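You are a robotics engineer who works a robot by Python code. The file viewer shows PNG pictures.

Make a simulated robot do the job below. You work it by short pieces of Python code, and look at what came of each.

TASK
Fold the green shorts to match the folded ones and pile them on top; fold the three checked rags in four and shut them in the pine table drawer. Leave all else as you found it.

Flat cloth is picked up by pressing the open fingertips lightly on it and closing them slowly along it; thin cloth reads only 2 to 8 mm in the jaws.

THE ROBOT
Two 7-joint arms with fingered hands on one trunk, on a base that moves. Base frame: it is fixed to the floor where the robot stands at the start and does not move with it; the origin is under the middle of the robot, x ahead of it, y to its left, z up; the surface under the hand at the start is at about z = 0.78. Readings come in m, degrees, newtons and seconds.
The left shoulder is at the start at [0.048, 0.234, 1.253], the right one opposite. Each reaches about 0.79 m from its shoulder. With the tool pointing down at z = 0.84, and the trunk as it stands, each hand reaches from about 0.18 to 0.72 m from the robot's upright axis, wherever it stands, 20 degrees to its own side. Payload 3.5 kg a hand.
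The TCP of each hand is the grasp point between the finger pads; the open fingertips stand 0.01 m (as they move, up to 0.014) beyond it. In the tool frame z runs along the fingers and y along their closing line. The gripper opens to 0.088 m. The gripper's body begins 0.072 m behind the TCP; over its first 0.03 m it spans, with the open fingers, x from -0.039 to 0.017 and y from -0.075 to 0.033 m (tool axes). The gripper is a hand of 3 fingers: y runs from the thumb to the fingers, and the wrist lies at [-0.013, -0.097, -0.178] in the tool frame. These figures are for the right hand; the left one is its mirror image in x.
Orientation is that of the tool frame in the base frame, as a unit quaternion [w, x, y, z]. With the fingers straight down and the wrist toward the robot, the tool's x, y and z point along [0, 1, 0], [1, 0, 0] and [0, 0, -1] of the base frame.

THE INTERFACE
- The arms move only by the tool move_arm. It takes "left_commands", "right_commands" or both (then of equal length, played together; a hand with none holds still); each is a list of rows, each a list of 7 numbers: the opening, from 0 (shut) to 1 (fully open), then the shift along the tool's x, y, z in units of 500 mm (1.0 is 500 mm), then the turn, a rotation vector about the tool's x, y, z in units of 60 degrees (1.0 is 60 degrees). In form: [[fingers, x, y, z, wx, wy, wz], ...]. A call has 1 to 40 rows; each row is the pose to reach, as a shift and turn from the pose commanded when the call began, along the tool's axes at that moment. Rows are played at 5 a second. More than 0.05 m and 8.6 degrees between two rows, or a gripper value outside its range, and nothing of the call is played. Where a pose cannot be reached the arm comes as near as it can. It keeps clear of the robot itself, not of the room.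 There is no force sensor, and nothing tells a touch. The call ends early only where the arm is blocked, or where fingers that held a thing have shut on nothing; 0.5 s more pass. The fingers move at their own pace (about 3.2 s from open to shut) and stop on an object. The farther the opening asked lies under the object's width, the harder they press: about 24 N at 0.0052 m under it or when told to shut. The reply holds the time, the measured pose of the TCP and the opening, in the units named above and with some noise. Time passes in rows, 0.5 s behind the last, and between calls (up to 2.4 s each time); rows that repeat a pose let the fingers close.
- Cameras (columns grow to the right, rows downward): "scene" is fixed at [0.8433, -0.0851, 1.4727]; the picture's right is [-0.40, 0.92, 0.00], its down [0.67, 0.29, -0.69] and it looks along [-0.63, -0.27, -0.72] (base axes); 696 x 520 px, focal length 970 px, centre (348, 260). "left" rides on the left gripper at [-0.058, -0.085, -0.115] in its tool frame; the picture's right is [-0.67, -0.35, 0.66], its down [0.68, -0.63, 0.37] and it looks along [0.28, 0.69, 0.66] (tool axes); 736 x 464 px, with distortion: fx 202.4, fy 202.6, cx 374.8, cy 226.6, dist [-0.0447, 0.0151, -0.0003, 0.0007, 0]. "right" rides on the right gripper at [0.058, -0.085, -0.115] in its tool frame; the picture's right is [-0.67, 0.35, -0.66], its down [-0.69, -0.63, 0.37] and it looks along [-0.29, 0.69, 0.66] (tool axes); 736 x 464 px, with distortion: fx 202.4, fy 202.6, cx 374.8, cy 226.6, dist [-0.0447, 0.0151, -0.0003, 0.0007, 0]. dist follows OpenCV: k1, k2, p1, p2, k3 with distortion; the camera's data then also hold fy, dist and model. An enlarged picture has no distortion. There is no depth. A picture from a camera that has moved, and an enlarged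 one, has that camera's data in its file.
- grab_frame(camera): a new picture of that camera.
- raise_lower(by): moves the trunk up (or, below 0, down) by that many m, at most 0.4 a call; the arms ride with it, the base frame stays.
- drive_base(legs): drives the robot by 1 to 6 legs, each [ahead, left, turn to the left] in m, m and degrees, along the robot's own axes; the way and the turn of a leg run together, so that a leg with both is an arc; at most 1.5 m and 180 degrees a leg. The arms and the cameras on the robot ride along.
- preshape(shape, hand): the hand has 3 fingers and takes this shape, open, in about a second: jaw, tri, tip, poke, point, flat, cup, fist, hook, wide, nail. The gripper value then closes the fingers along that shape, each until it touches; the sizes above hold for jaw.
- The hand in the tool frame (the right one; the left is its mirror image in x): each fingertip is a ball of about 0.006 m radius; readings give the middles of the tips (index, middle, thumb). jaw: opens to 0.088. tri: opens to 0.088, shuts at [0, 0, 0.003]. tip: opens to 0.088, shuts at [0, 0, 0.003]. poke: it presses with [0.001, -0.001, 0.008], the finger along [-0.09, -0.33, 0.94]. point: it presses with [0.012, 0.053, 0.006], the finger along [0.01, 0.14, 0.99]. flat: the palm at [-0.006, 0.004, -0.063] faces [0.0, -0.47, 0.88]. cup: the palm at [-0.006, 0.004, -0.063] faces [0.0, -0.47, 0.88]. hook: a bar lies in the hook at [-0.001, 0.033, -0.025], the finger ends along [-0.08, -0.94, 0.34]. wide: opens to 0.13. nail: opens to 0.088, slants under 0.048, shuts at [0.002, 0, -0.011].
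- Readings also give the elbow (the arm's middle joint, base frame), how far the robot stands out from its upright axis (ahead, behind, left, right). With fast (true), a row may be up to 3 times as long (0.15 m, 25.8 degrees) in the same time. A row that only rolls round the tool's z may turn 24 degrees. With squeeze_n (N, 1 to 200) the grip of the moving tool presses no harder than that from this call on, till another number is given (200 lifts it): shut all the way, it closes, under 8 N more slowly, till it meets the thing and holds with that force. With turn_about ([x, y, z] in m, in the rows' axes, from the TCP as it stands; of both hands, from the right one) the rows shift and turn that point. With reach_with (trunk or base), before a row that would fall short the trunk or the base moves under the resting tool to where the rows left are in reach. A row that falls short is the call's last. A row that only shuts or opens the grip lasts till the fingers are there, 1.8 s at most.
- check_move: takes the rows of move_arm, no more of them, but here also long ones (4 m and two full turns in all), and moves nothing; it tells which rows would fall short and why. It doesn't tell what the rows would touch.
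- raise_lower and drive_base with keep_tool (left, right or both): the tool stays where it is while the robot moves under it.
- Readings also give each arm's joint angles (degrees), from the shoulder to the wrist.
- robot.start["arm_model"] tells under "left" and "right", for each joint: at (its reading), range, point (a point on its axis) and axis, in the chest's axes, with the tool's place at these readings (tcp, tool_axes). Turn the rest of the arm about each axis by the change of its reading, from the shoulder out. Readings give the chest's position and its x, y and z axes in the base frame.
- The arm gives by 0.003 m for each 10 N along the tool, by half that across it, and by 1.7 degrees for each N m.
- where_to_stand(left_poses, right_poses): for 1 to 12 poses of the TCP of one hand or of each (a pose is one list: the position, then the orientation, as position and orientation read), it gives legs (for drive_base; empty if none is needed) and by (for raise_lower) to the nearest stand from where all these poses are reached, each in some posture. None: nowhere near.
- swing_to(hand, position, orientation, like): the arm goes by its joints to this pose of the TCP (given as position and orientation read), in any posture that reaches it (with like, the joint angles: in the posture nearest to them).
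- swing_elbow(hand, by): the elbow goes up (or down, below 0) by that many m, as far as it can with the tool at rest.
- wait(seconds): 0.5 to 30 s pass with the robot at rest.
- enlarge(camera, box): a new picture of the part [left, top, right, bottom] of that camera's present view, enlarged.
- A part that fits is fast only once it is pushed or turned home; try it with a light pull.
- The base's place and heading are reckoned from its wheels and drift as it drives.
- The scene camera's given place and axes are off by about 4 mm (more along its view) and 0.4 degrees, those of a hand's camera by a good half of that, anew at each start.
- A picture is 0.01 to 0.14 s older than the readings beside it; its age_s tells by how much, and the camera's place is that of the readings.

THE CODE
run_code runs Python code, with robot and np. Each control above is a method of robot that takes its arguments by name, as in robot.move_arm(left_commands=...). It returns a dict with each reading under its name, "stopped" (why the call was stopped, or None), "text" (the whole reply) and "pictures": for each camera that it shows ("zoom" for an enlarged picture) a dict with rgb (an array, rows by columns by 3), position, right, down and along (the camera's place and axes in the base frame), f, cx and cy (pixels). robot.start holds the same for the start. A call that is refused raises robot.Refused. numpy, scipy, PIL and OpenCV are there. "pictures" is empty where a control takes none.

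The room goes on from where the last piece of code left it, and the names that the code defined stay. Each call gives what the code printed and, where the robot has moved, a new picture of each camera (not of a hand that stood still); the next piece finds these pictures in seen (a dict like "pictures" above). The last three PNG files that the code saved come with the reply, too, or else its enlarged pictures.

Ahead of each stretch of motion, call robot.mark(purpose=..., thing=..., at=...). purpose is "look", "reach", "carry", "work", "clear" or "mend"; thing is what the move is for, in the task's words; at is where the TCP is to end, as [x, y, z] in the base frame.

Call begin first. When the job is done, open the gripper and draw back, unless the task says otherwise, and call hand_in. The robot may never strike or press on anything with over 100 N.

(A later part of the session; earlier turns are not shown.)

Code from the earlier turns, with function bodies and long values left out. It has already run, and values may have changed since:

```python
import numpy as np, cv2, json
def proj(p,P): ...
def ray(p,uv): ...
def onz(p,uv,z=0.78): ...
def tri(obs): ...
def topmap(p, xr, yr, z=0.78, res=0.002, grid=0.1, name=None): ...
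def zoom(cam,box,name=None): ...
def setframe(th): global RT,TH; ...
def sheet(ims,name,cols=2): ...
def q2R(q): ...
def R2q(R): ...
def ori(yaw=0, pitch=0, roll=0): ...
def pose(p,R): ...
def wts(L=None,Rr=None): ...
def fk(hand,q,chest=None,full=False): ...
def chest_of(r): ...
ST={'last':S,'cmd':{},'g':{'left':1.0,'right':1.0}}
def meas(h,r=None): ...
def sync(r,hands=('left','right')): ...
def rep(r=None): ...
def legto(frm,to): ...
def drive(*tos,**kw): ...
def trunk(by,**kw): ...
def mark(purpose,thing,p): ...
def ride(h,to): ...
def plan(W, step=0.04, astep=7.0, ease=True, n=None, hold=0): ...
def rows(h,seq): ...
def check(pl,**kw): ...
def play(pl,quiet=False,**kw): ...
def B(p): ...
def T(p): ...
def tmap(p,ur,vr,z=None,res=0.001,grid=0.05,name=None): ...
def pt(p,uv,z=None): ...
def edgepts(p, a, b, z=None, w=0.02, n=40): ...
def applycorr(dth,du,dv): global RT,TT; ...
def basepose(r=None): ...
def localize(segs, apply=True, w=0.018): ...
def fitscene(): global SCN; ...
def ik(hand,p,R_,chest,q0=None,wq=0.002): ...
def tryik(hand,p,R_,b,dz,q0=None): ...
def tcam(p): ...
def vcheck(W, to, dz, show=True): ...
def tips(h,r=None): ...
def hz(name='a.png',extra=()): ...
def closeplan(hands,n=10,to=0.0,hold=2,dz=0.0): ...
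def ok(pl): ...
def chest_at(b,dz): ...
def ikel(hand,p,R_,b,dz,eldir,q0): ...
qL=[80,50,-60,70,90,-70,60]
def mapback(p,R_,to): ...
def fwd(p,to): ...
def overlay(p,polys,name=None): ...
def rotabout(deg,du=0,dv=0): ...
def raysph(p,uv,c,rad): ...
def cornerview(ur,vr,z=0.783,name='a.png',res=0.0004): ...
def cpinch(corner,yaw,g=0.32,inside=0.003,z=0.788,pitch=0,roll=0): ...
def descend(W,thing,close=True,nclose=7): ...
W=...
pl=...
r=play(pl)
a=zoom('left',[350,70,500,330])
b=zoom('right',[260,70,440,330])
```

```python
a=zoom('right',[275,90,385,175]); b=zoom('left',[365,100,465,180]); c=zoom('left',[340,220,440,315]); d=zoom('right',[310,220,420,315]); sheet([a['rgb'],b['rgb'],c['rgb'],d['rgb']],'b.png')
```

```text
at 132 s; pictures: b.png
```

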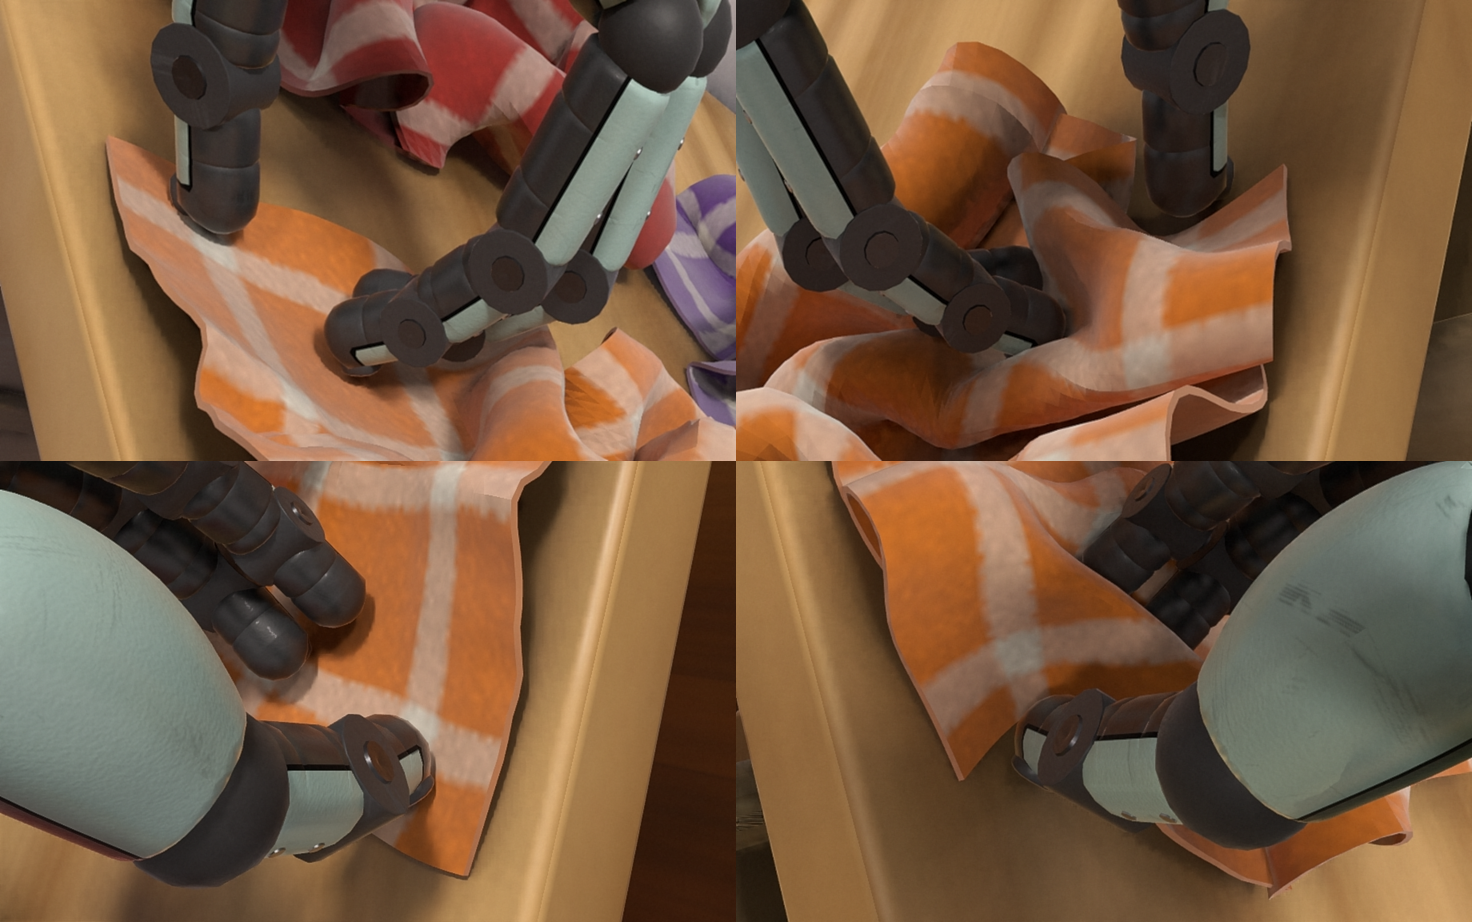

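```python
seqL=[(7,0.22),(8.5,0.18),(10,0.14),(11,0.0),(11,0.0)]
pl={'left':[(W['left'][0],ori(-42,pi),g) for pi,g in seqL],'right':[(W['right'][0]+[0,0,0.0005],ori(40,6.8),g) for g in (0.22,0.18,0.14,0,0)]}
r=play(pl)
for h in ('left','right'): print(h,r[h+'_fingertips'],tips(h).round(4).tolist())
a=zoom('right',[275,90,385,185]); b=zoom('left',[365,100,465,180]); c=zoom('left',[340,220,440,315]); d=zoom('right',[310,220,420,315]); sheet([a['rgb'],b['rgb'],c['rgb'],d['rgb']],'b.png')
```

```text
t 133.4 stopped None base [-0.167 -0.116  8.272] trunk [-0.11, 0.344] out [0.6, 0.26, 0.58, 0.31]
  left [0.3459 0.2805 0.7905] err mm [-0.4  1.4  3.3] deg 0.6 w 0.0 elbow [-0.004  0.423  1.064] q [84.1, 93.6, -85.4, 101.3, 146.0, -30.9, -48.0]
  right [0.3547 0.1562 0.7894] err mm [-0.4  0.2  1.7] deg 0.3 w 0.0096 elbow [ 0.235 -0.209  0.893] q [83.6, 3.6, -53.2, 77.9, 50.7, -89.6, 73.8]
   ["left joints allow a turn about the tool's z of: [110.0, -10.0]", "right joints allow a turn about the tool's z of: [40.0, -90.0]"]
left [[-0.0053, 0.0055, 0.0042], [0.0089, 0.0038, 0.0025], [0.0003, -0.0064, 0.0017]] [[0.347, 0.2725, 0.7874], [0.355, 0.2844, 0.7888], [0.3417, 0.2847, 0.7876]]
right [[0.0037, 0.0079, 0.0017], [-0.009, 0.0069, 0.001], [0.001, -0.0035, 0.0003]] [[0.3584, 0.1643, 0.7887], [0.3658, 0.1539, 0.7893], [0.3514, 0.1548, 0.7887]]
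at 134 s; pictures: scene, right, left, b.png
```

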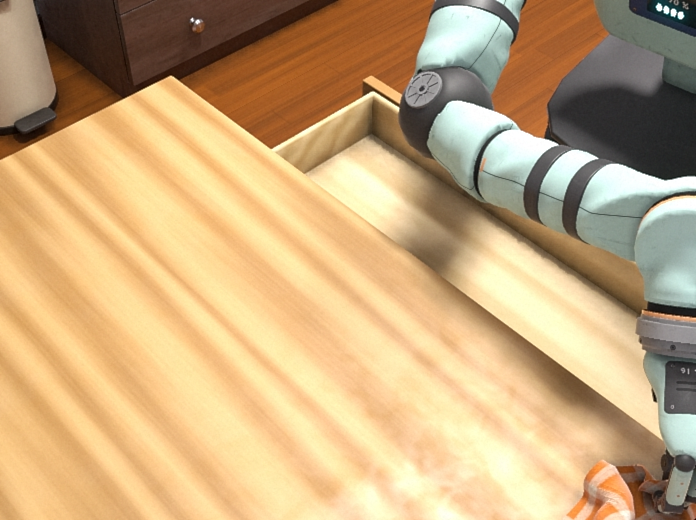

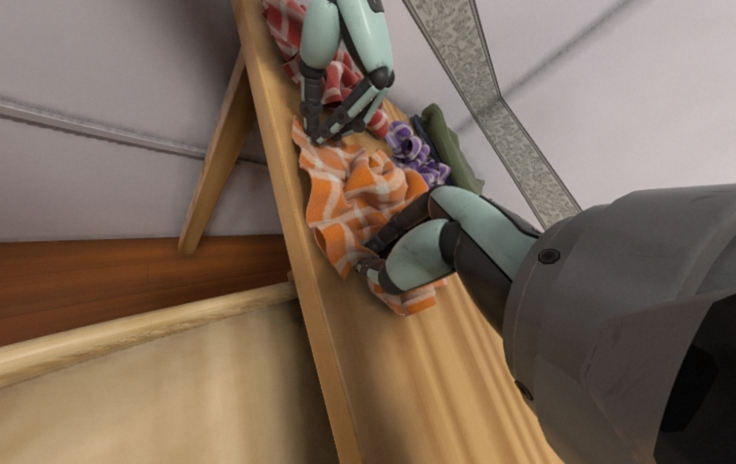

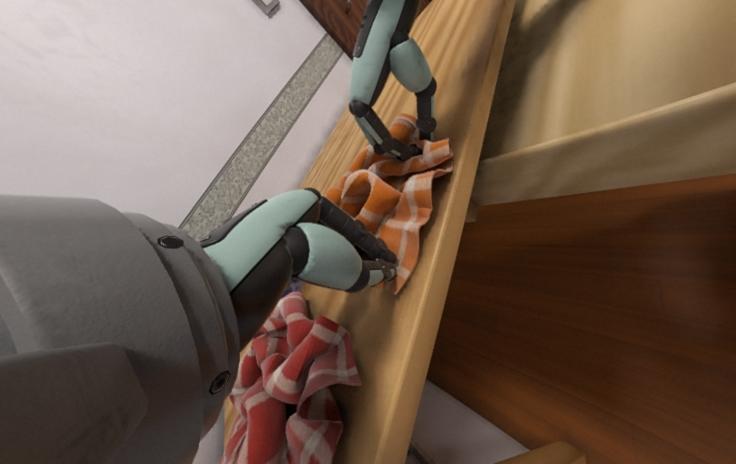

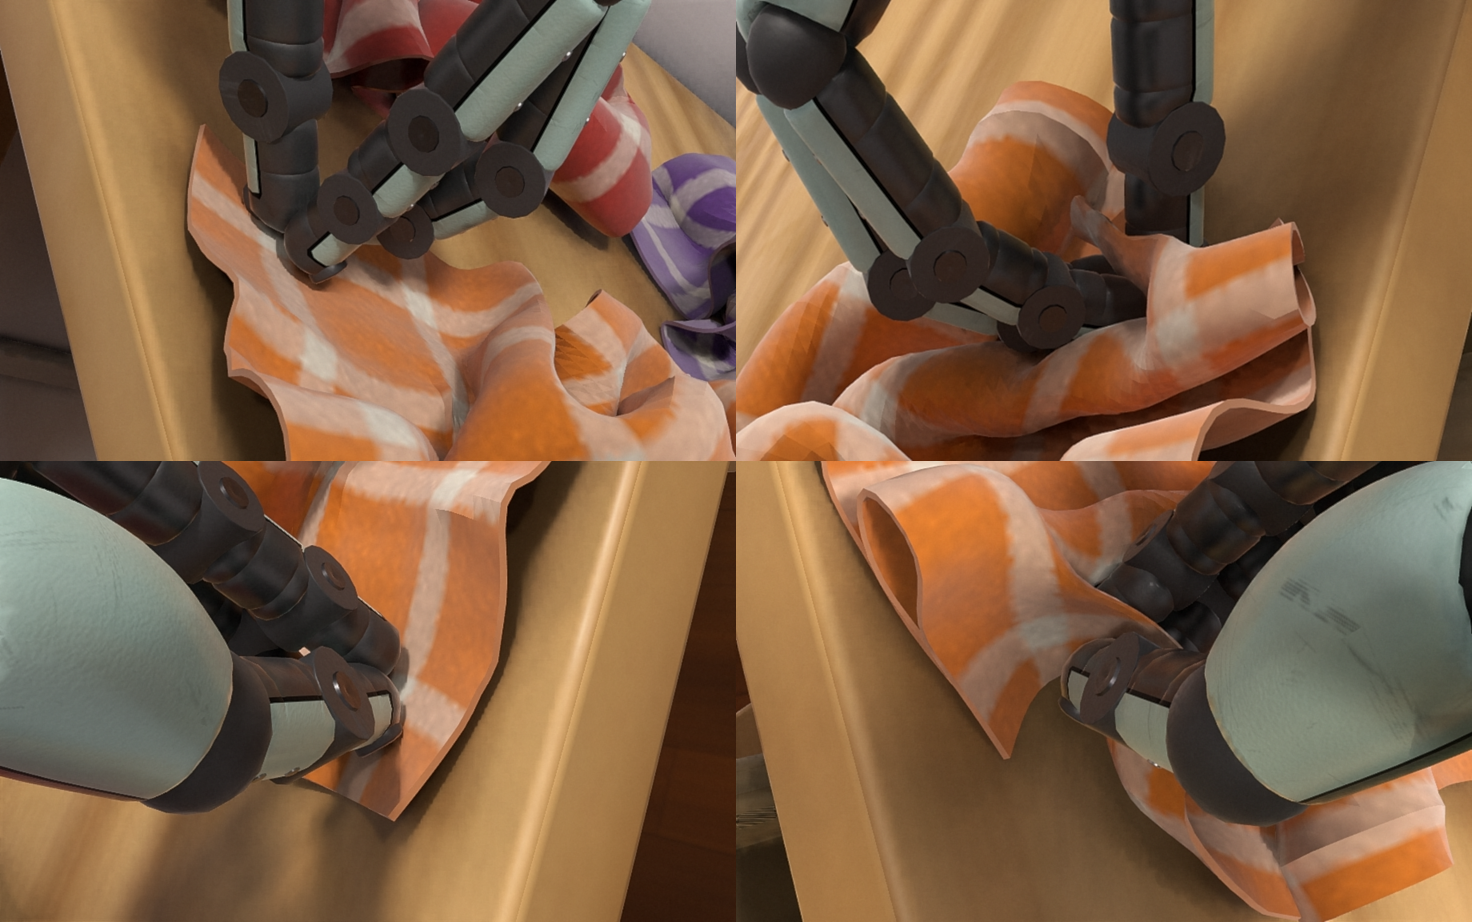

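```python
def byfinger(F,R_,g): return (np.array(F,float)-R_[:,1]*(0.006+g*0.044)-R_[:,2]*0.003,R_,g)
RL=ori(-12,45)
w1=byfinger((0.345,0.279,0.825),RL,0.75)
pl=plan({'left':[(ST['cmd']['left'][0]+[0,0,0.02],None,0.0),((0.315,0.283,0.83),ori(-25,28),0.45),w1]},step=[0.012,0.02,0.02],astep=7)
for w in pl['left'][::3]+pl['left'][-1:]: ikel('left',w[0],w[1],basepose(),-0.2,(0,1,0),qL)
if check({'left':pl['left']+[byfinger((0.345,0.279,0.786),RL,0.75),byfinger((0.308,0.285,0.786),RL,0)]}):
    mark('mend','orange checked rag',w1[0]); r=play(pl)
    print(tips('left').round(4)); h1,h2=cornerview((0.28,0.44),(0.10,0.36))
```

```text
left err 0.000 q [ 49.  87. -40.  99. 129. -45. -30.] sh [-0.08  0.14  1.01] elbow [-0.018  0.43   1.001] wrist [0.26 0.37 0.95] ext 0.424
left err 0.000 q [ 29.  91. -20. 108. 122. -33. -25.] sh [-0.09  0.14  1.01] elbow [-0.062  0.437  1.006] wrist [0.21 0.37 0.96] ext 0.391
left err 0.000 q [  4.  95.  -7. 119. 161.   3. -79.] sh [-0.1   0.14  1.01] elbow [-0.105  0.438  1.022] wrist [0.15 0.36 0.92] ext 0.349
left err 0.000 q [ 14.  94. -30. 121. -57. -33. 153.] sh [-0.1   0.14  1.01] elbow [-0.094  0.438  1.009] wrist [0.13 0.34 0.86] ext 0.340
left err 0.000 q [ 14.  94. -30. 121. -57. -33. 153.] sh [-0.1   0.14  1.01] elbow [-0.094  0.438  1.009] wrist [0.13 0.34 0.86] ext 0.340
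12 rows: every row is in reach
t 136.3 stopped None base [-0.167 -0.116  8.172] trunk [-0.11, 0.344] out [0.6, 0.26, 0.61, 0.31]
  left [0.3158 0.2853 0.7999] err mm [-0.2  0.1  0.4] deg 0.1 w 0.0658 elbow [-0.138  0.425  0.93 ] q [1.3, 76.2, -5.9, 121.0, 135.5, 14.8, -74.7]
  right [0.3554 0.1561 0.7906] err mm [0.3 0.1 2.9] deg 0.4 w 0.0024 elbow [ 0.237 -0.21   0.897] q [84.4, 4.2, -54.0, 78.0, 51.4, -89.2, 74.4]
   ["left joints allow a turn about the tool's z of: [320.0, -180.0]"]
[[0.3431 0.2742 0.8245]
 [0.3465 0.2882 0.8236]
 [0.291  0.2924 0.7701]]
at 136 s; pictures: scene, right, left, a.png
```

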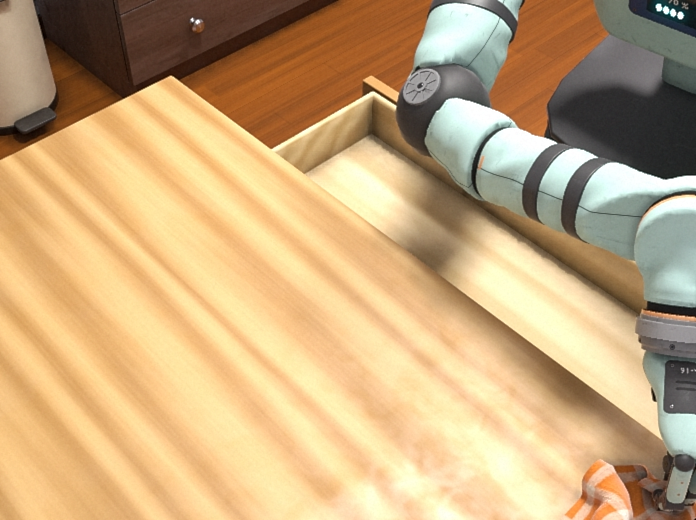

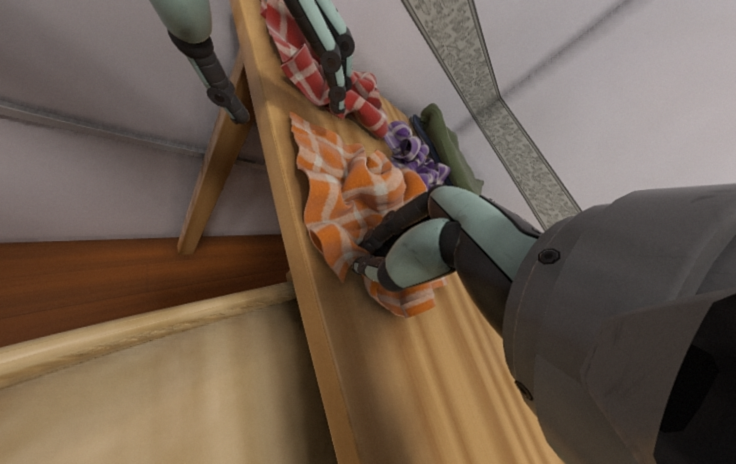

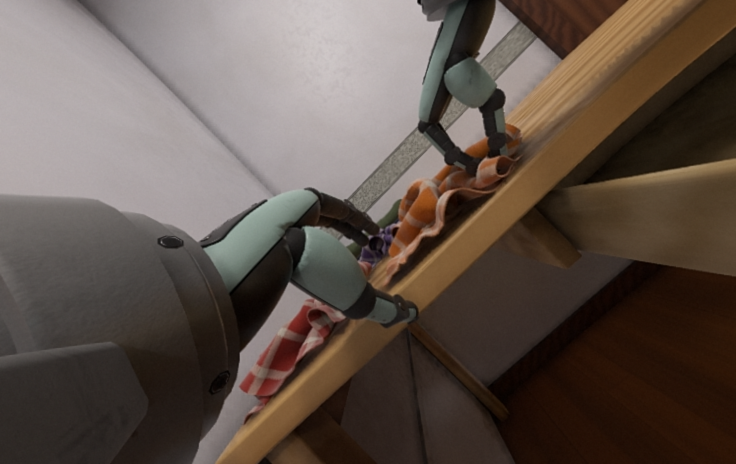

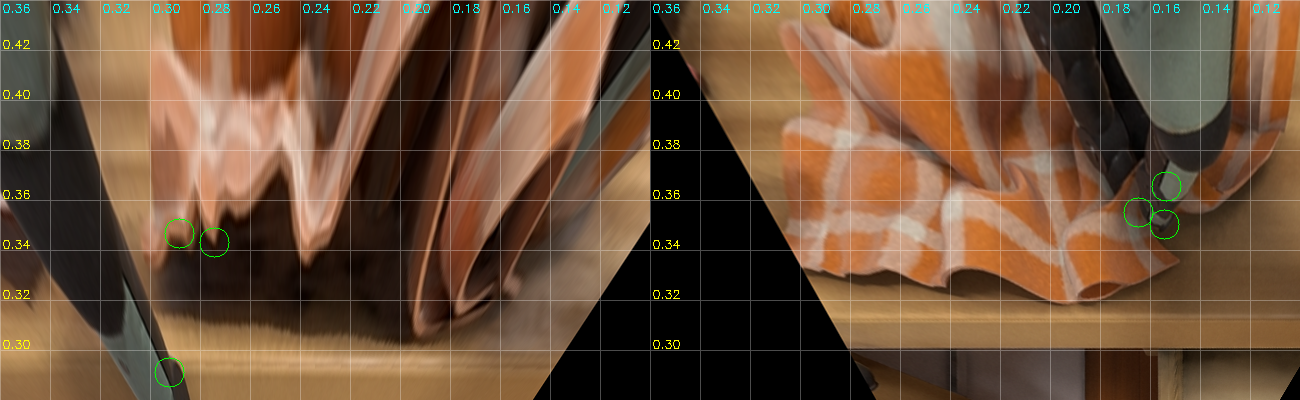

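```python
pl=plan({'left':[byfinger((0.347,0.279,0.797),RL,0.75),byfinger((0.348,0.279,0.7855),RL,0.75)]},step=[0.015,0.007])
mark('mend','orange checked rag',pl['left'][-1][0]); r=play(pl); print(tips('left').round(4))
seq=[(0.343,0.68),(0.336,0.58),(0.329,0.49),(0.322,0.40),(0.317,0.31),(0.313,0.23),(0.311,0.15),(0.309,0.0),(0.309,0.0),(0.309,0.0)]
pl={'left':[byfinger((u,0.279+(0.348-u)*0.2,0.7855),RL,g) for u,g in seq]}
if not r['stopped']:
    r=play(pl); print(tips('left').round(4))
    a=zoom('right',[190,60,340,200]); c=zoom('left',[330,200,470,330]); sheet([a['rgb'],c['rgb']],'b.png')
```

```text
t 137.8 stopped None base [-0.167 -0.116  8.172] trunk [-0.11, 0.344] out [0.6, 0.26, 0.59, 0.31]
  left [0.319  0.2858 0.7607] err mm [0.1 0.6 0.7] deg 0.2 w 0.0677 elbow [-0.141  0.409  0.887] q [3.4, 67.5, -8.6, 115.8, 130.2, 9.8, -74.8]
  right [0.3553 0.1561 0.7906] err mm [0.2 0.  2.9] deg 0.4 w 0.0024 elbow [ 0.237 -0.21   0.897] q [84.4, 4.1, -54.0, 78.0, 51.4, -89.2, 74.4]
   ["left joints allow a turn about the tool's z of: [340.0, -210.0]"]
[[0.3478 0.2747 0.7857]
 [0.3511 0.2886 0.7871]
 [0.2932 0.2918 0.7306]]
t 140.4 stopped None base [-0.167 -0.116  8.172] trunk [-0.11, 0.344] out [0.6, 0.26, 0.6, 0.31]
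  left [0.3026 0.2877 0.7852] err mm [-0.1 -0.4  1.8] deg 0.2 w 0.0 elbow [-0.154  0.418  0.914] q [-2.3, 72.1, -3.6, 120.6, 131.0, 11.8, -72.8]
  right [0.3552 0.1559 0.7906] err mm [ 0.2 -0.1  2.9] deg 0.4 w 0.0024 elbow [ 0.237 -0.21   0.897] q [84.4, 4.1, -54.1, 77.9, 51.4, -89.1, 74.4]
   ["left joints allow a turn about the tool's z of: [330.0, -180.0]"]
[[0.3068 0.2816 0.7848]
 [0.3125 0.2962 0.7857]
 [0.3007 0.2887 0.7786]]
at 141 s; pictures: scene, left, b.png
```

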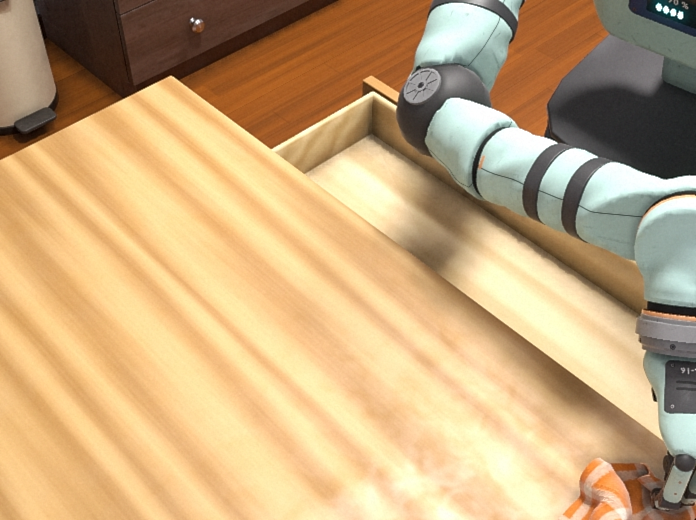

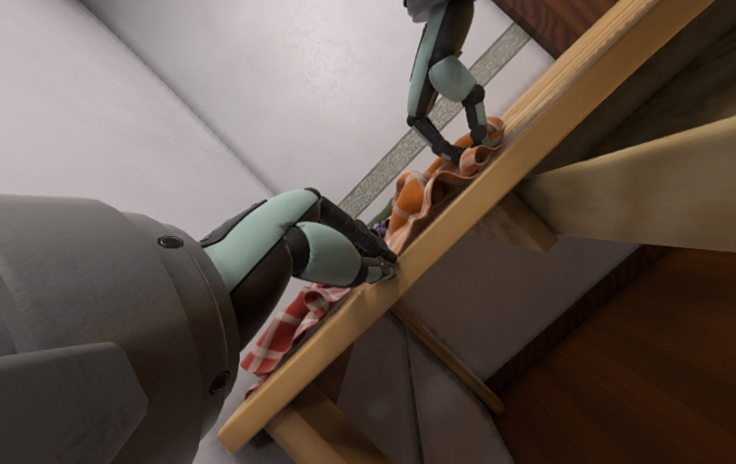

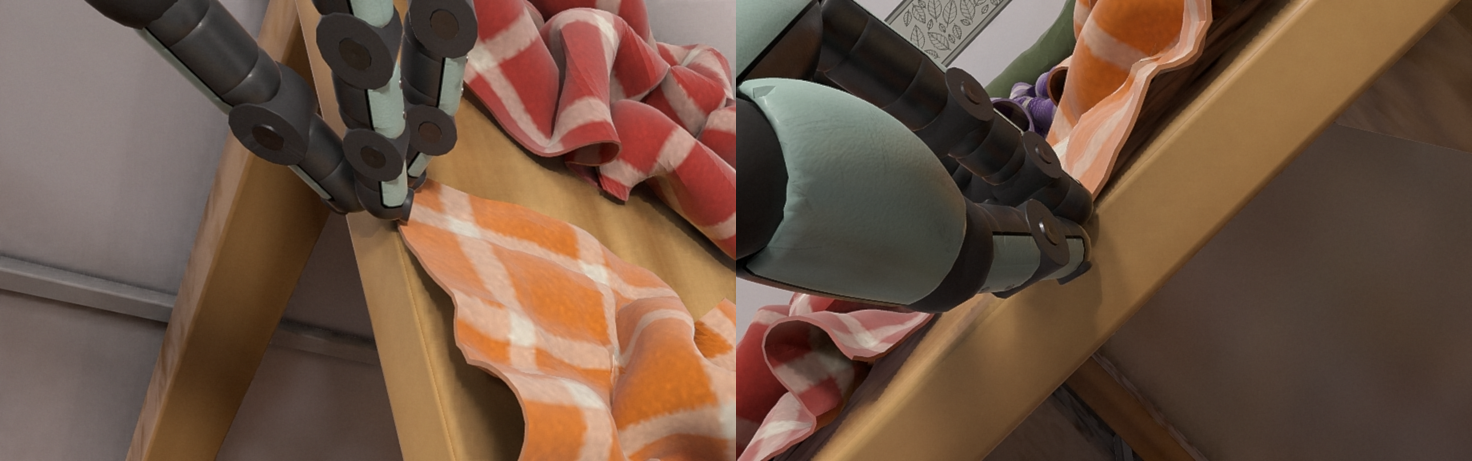

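```python
pl=plan({'left':[byfinger((0.309,0.287,0.80),RL,0.25),byfinger((0.335,0.282,0.803),RL,0.62),byfinger((0.342,0.281,0.794),RL,0.66),byfinger((0.342,0.281,0.7828),RL,0.66)]},step=[0.008,0.01,0.008,0.006])
mark('mend','orange checked rag',pl['left'][-1][0]); r=play(pl); print(tips('left').round(4))
a=zoom('right',[190,60,340,200])
pl={'left':[byfinger((u,0.281+(0.342-u)*0.1,0.7828),RL,0.66) for u in np.linspace(0.339,0.316,7)]}
if not r['stopped']:
    r=play(pl); print(tips('left').round(4))
    b=zoom('right',[190,60,340,200]); c=zoom('left',[330,180,490,340]); sheet([a['rgb'],b['rgb'],c['rgb']],'b.png')
```

```text
t 143.3 stopped None base [-0.167 -0.116  8.172] trunk [-0.11, 0.344] out [0.6, 0.26, 0.59, 0.31]
  left [0.3149 0.2866 0.7625] err mm [-0.8  0.1  2.4] deg 0.3 w 0.0583 elbow [-0.144  0.409  0.889] q [2.3, 67.7, -7.8, 116.3, 128.0, 9.8, -72.6]
  right [0.3547 0.1564 0.7907] err mm [-0.4  0.3  3. ] deg 0.4 w 0.0 elbow [ 0.237 -0.21   0.897] q [84.3, 4.1, -54.0, 77.9, 51.4, -89.0, 74.4]
   ["left joints allow a turn about the tool's z of: [340.0, -210.0]"]
[[0.3407 0.2764 0.7852]
 [0.3438 0.2905 0.786 ]
 [0.2917 0.292  0.7354]]
t 145.1 stopped None base [-0.167 -0.116  8.172] trunk [-0.11, 0.344] out [0.6, 0.26, 0.59, 0.31]
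  left [0.2896 0.2894 0.7628] err mm [-0.1  0.2  2.7] deg 0.4 w 0.0583 elbow [-0.174  0.401  0.885] q [-4.9, 65.1, -1.7, 119.2, 125.6, 6.9, -71.2]
  right [0.3548 0.1564 0.7907] err mm [-0.3  0.4  3. ] deg 0.4 w 0.0 elbow [ 0.237 -0.21   0.897] q [84.4, 4.1, -54.0, 77.8, 51.4, -89.0, 74.3]
   ["left joints allow a turn about the tool's z of: [340.0, -200.0]"]
[[0.3153 0.2796 0.7851]
 [0.3184 0.2939 0.786 ]
 [0.2665 0.2948 0.7357]]
at 145 s; pictures: scene, left, b.png
```

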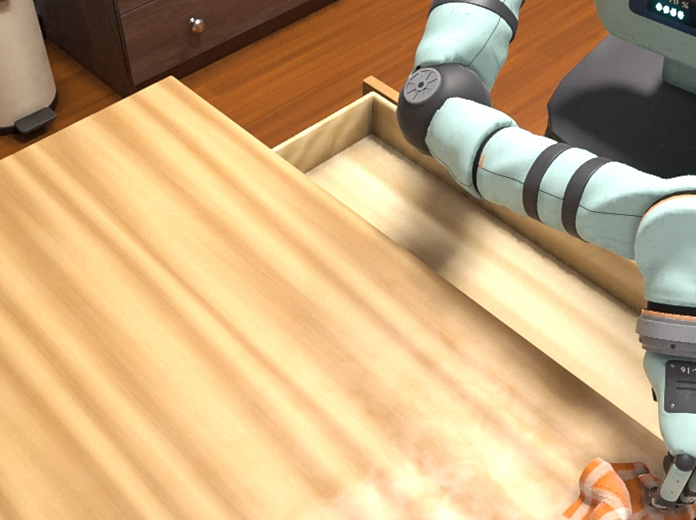

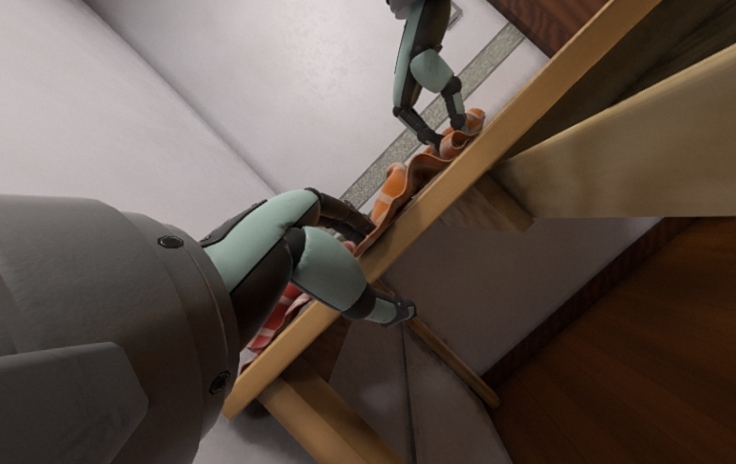

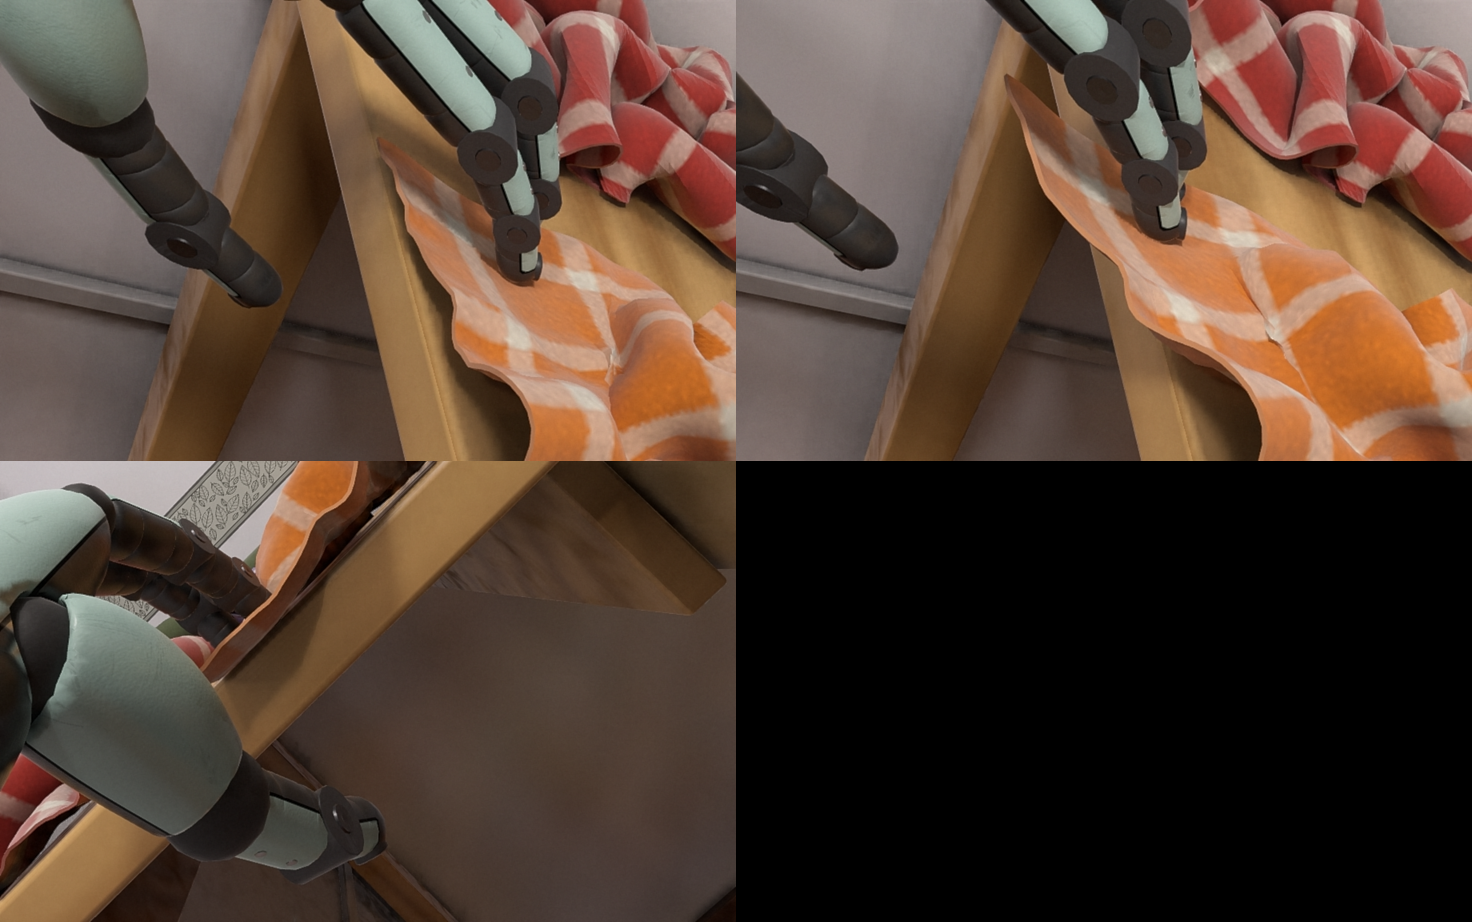

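```python
seq=[(0.313,0.788,0.6),(0.307,0.790,0.48),(0.303,0.790,0.36),(0.302,0.789,0.24),(0.302,0.788,0.14),(0.302,0.788,0.0),(0.302,0.788,0.0)]
pl={'left':[byfinger((u,0.286,z),RL,g) for u,z,g in seq]}
mark('reach','orange checked rag',pl['left'][-1][0]); r=play(pl); print(tips('left').round(4),r['left_fingertips'],r['right_fingertips'])
a=zoom('right',[190,60,340,200]); b=zoom('left',[390,70,520,190]); c=zoom('left',[330,200,470,330]); d=zoom('right',[310,220,420,315]); sheet([a['rgb'],b['rgb'],c['rgb'],d['rgb']],'b.png')
```

```text
t 147.4 stopped None base [-0.167 -0.116  8.172] trunk [-0.11, 0.344] out [0.6, 0.26, 0.6, 0.31]
  left [0.2961 0.2874 0.7864] err mm [0.3 0.1 0.5] deg 0.2 w 0.0098 elbow [-0.162  0.415  0.914] q [-4.3, 71.5, -1.9, 121.7, 133.1, 11.4, -75.0]
  right [0.3549 0.1565 0.7907] err mm [-0.2  0.5  3. ] deg 0.5 w 0.0 elbow [ 0.237 -0.21   0.898] q [84.3, 4.1, -54.1, 77.9, 51.4, -89.0, 74.4]
   ["left joints allow a turn about the tool's z of: [330.0, -180.0]"]
[[0.3038 0.2809 0.7889]
 [0.3067 0.2949 0.7913]
 [0.2888 0.2889 0.7758]] [[-0.0048, 0.0081, 0.0045], [0.0095, 0.0097, 0.0028], [-0.0001, -0.0127, 0.0023]] [[0.0062, 0.006, 0.004], [-0.0111, 0.004, 0.0021], [0.0016, -0.0054, 0.002]]
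at 148 s; pictures: scene, left, b.png
```

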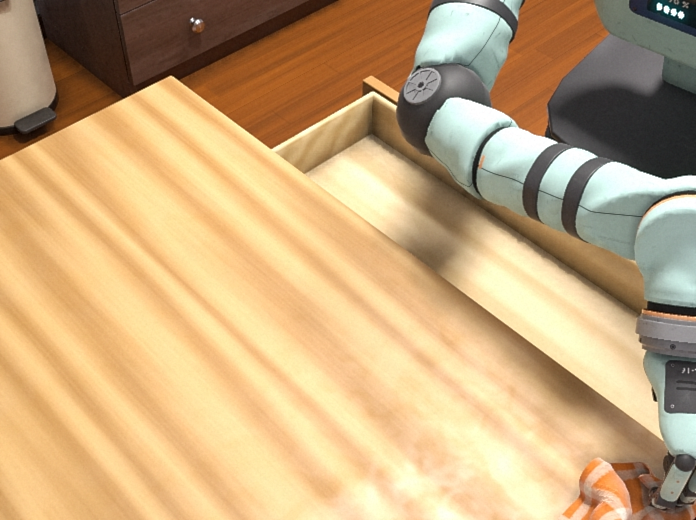

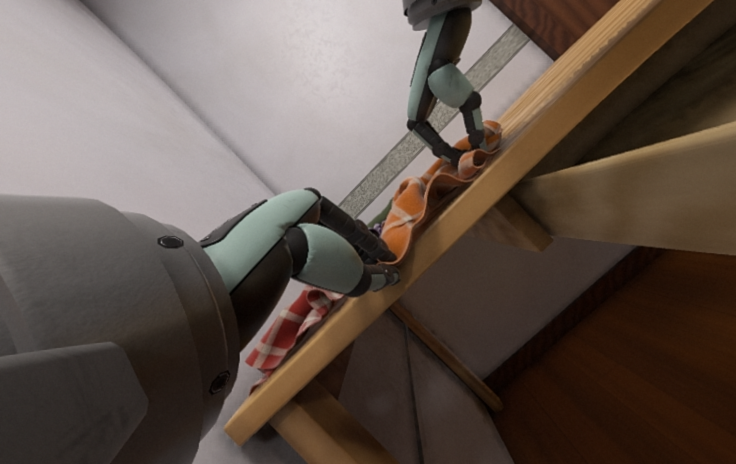

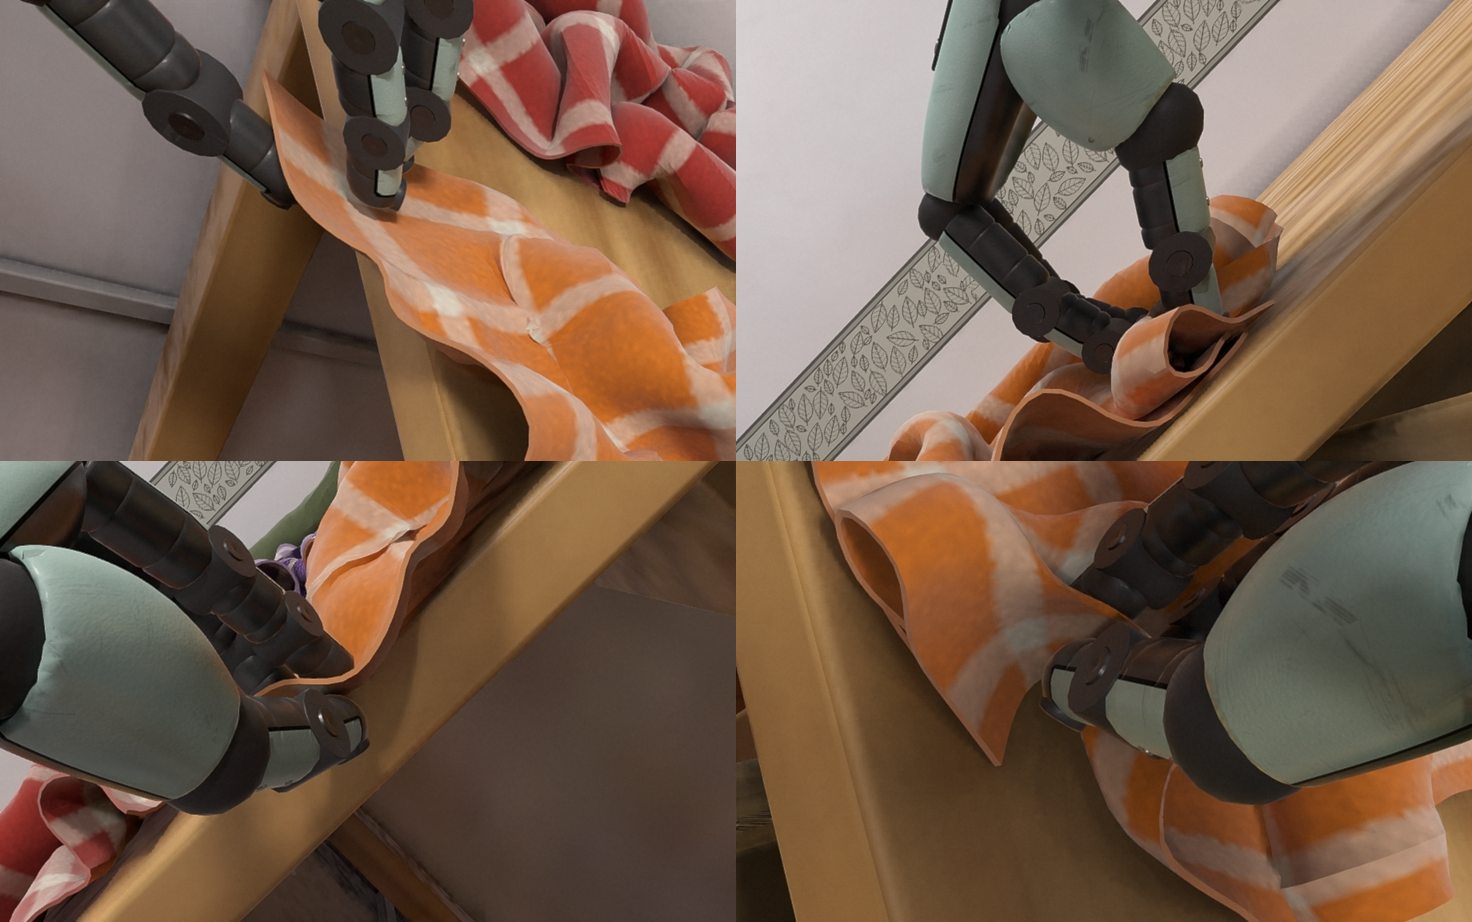

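```python
r=play(closeplan(('left',),n=1,hold=2),quiet=True); print(r['left_gripper_width'],r['left_fingertips'])
pl=plan({'left':[((0.305,0.285,0.83),ori(-12,40)),((0.35,0.24,0.98),ori(-12,20))],'right':[((0.352,0.150,0.83),ori(36,10)),((0.35,0.065,0.98),ori(18,18))]},step=0.025)
if check(pl):
    mark('work','orange checked rag',(0.35,0.065,0.98)); r=play(pl); print(r['left_fingertips'],r['right_fingertips'])
```

```text
0.0 [[-0.0041, 0.0009, 0.0026], [0.0087, -0.0021, 0.0028], [-0.0002, -0.0052, 0.0023]]
11 rows: every row is in reach
t 152.7 stopped None base [-0.167 -0.116  8.172] trunk [-0.11, 0.344] out [0.59, 0.26, 0.48, 0.3]
  left [0.3502 0.2387 0.9799] err mm [ 0.2 -1.3 -0.1] deg 0.2 w 0.0 elbow [-0.053  0.314  1.249] q [10.0, 145.6, -1.7, 118.5, 146.7, -1.0, -8.1]
  right [0.3498 0.0654 0.98  ] err mm [-0.2  0.4  0. ] deg 0.3 w 0.0 elbow [ 0.279 -0.244  0.997] q [100.4, 17.2, -48.3, 102.9, 80.1, -137.2, 121.9]
   ["left joints allow a turn about the tool's z of: [70.0, 0.0]", "right joints allow a turn about the tool's z of: [30.0, -160.0]"]
[[-0.0041, 0.0009, 0.0026], [0.0087, -0.0021, 0.0028], [0.0004, -0.005, 0.0029]] [[0.0062, 0.006, 0.004], [-0.008, 0.0029, 0.0031], [0.0021, -0.0046, 0.0017]]
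at 153 s; pictures: scene, right, left
```

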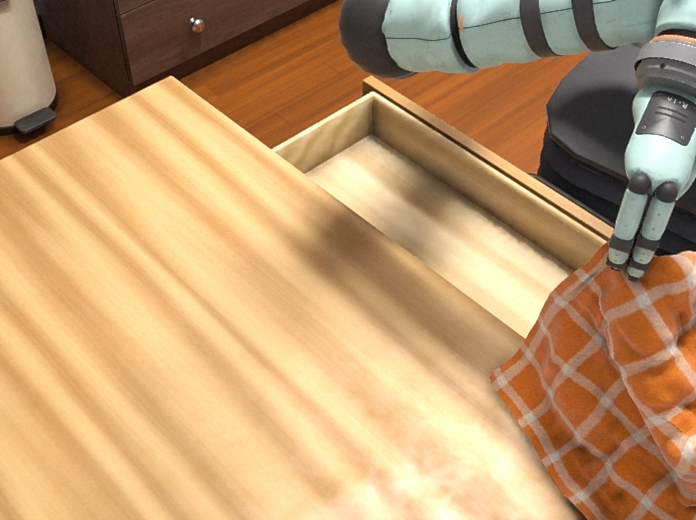

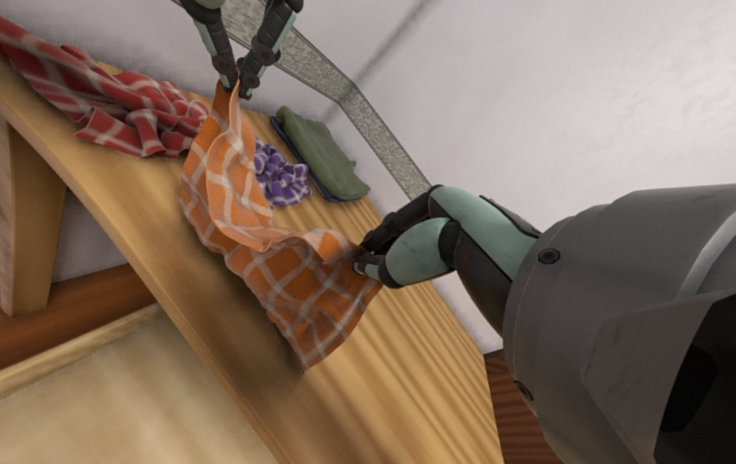

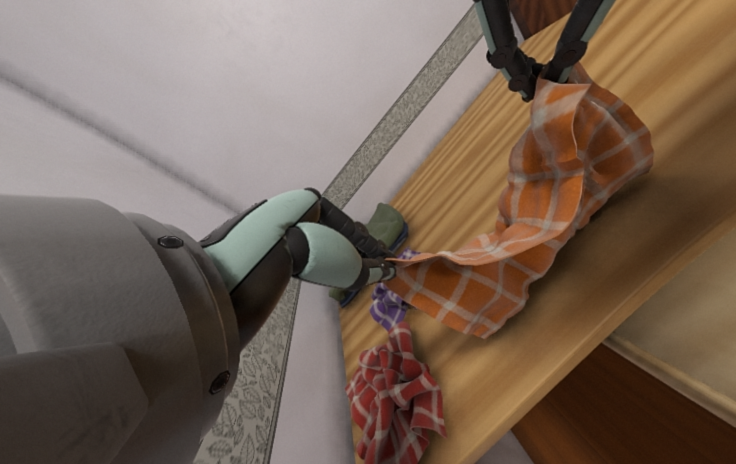

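```python
k1=tcam(zoom('right',[150,60,420,390])); k2=tcam(zoom('left',[370,50,680,360])); k3=tcam(zoom('scene',[470,220,696,520]))
sheet([k1['rgb'],k2['rgb'],k3['rgb']],'a.png')
print('far right corner',tri([(tcam(seen['scene']),(491,377)),(tcam(seen['right']),(305,371))]))
print('far left corner',tri([(tcam(seen['left']),(484,338)),(tcam(seen['right']),(183,170))]))
print(pt(seen['left'],(484,338)),pt(seen['right'],(305,371)),pt(seen['scene'],(491,377)))
```

```text
far right corner (array([ 0.37589136, -0.01109338,  0.79372336]), [0.0013072129210553783, 0.0013072129210554178])
far left corner (array([0.33148453, 0.23437364, 0.88114209]), [0.010579738458802704, 0.01057973845880281])
[0.37597775 0.25145412 0.78      ] [ 0.3834396  -0.01448575  0.78      ] [ 0.36702389 -0.01807947  0.78      ]
at 153 s; pictures: a.png
```

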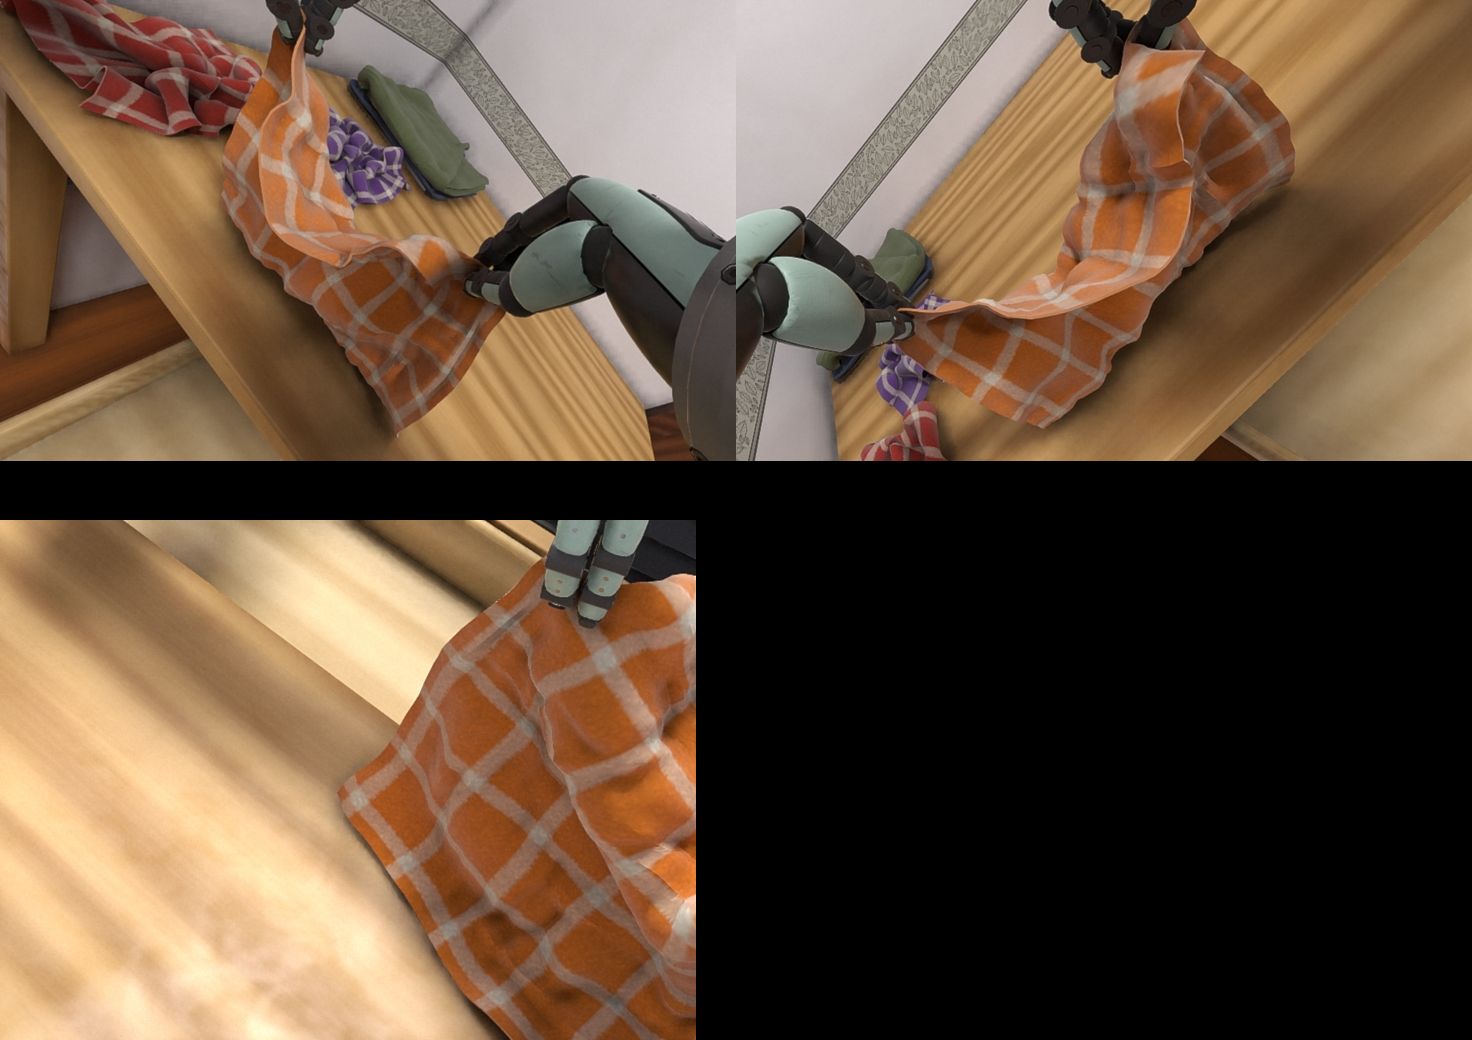

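```python
pl=plan({'left':[((0.365,0.13,1.02),ori(-12,15)),((0.365,-0.005,1.02),ori(-10,12))],'right':[((0.365,-0.07,1.02),ori(16,15)),((0.365,-0.23,1.02),ori(14,12))]},step=0.03)
if check(pl):
    mark('carry','orange checked rag',(0.365,-0.23,1.02)); r=play(pl); print(r['left_fingertips'],r['right_fingertips'])
```

```text
12 rows: left hand would fall short: row 9, 10, 11, 12 (row 9: joint 2 at its end (1 is at the shoulder); short by 0.005 m and 0.0 degrees; the last pose is in reach with the trunk moved by -0.05 m; with reach_with the robot looks for a place from which the rows are in reach)
at 153 s; pictures: scene
```

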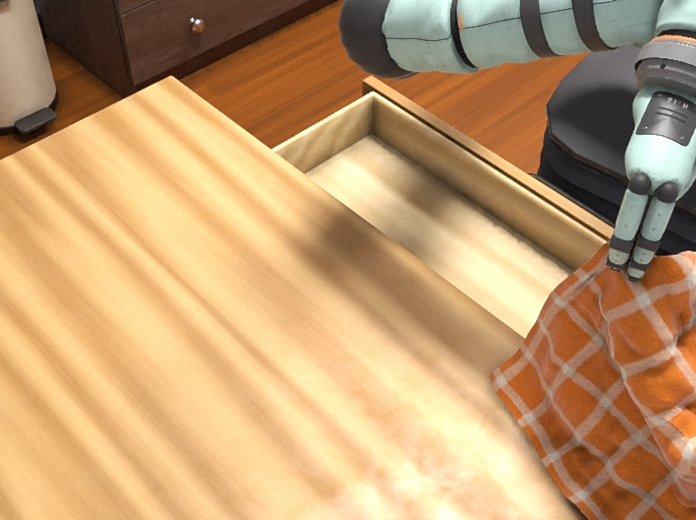

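```python
ikel('left',ST['cmd']['left'][0],ST['cmd']['left'][1],basepose(),-0.2,(0,1,0),qL)
mark('carry','orange checked rag',ST['cmd']['left'][0])
r=robot.swing_elbow(hand='left',by=-0.2); ST['last']=r; rep(r)
if check(pl):
    mark('carry','orange checked rag',(0.365,-0.23,1.02)); r=play(pl); print(r['left_fingertips'],r['right_fingertips'])
```

```text
left err 0.000 q [ 49.  91. -10. 121.  92. -64.  49.] sh [-0.08  0.14  1.01] elbow [-0.028  0.432  1.033] wrist [0.2  0.28 1.11] ext 0.340
t 155.3 stopped None base [-0.167 -0.116  8.172] trunk [-0.11, 0.344] out [0.59, 0.26, 0.58, 0.3]
  left [0.3503 0.2396 0.9795] err mm [ 0.3 -0.4 -0.5] deg 0.4 w 0.0 elbow [-0.058  0.407  1.134] q [-31.8, 117.2, 58.3, 116.2, 90.6, -38.4, 47.8]
  right [0.3498 0.0656 0.9799] err mm [-0.2  0.6 -0.1] deg 0.3 w 0.0 elbow [ 0.279 -0.244  0.996] q [100.5, 17.2, -48.2, 103.0, 80.2, -137.3, 121.9]
   ['left hand out of reach, approached as far as the arm can: row 1']
12 rows: left hand would fall short: row 9, 10, 11, 12 (row 9: joint 2 at its end (1 is at the shoulder); short by 0.005 m and 0.0 degrees; the last pose is in reach with the trunk moved by -0.05 m; with reach_with the robot looks for a place from which the rows are in reach)
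at 155 s; pictures: scene
```

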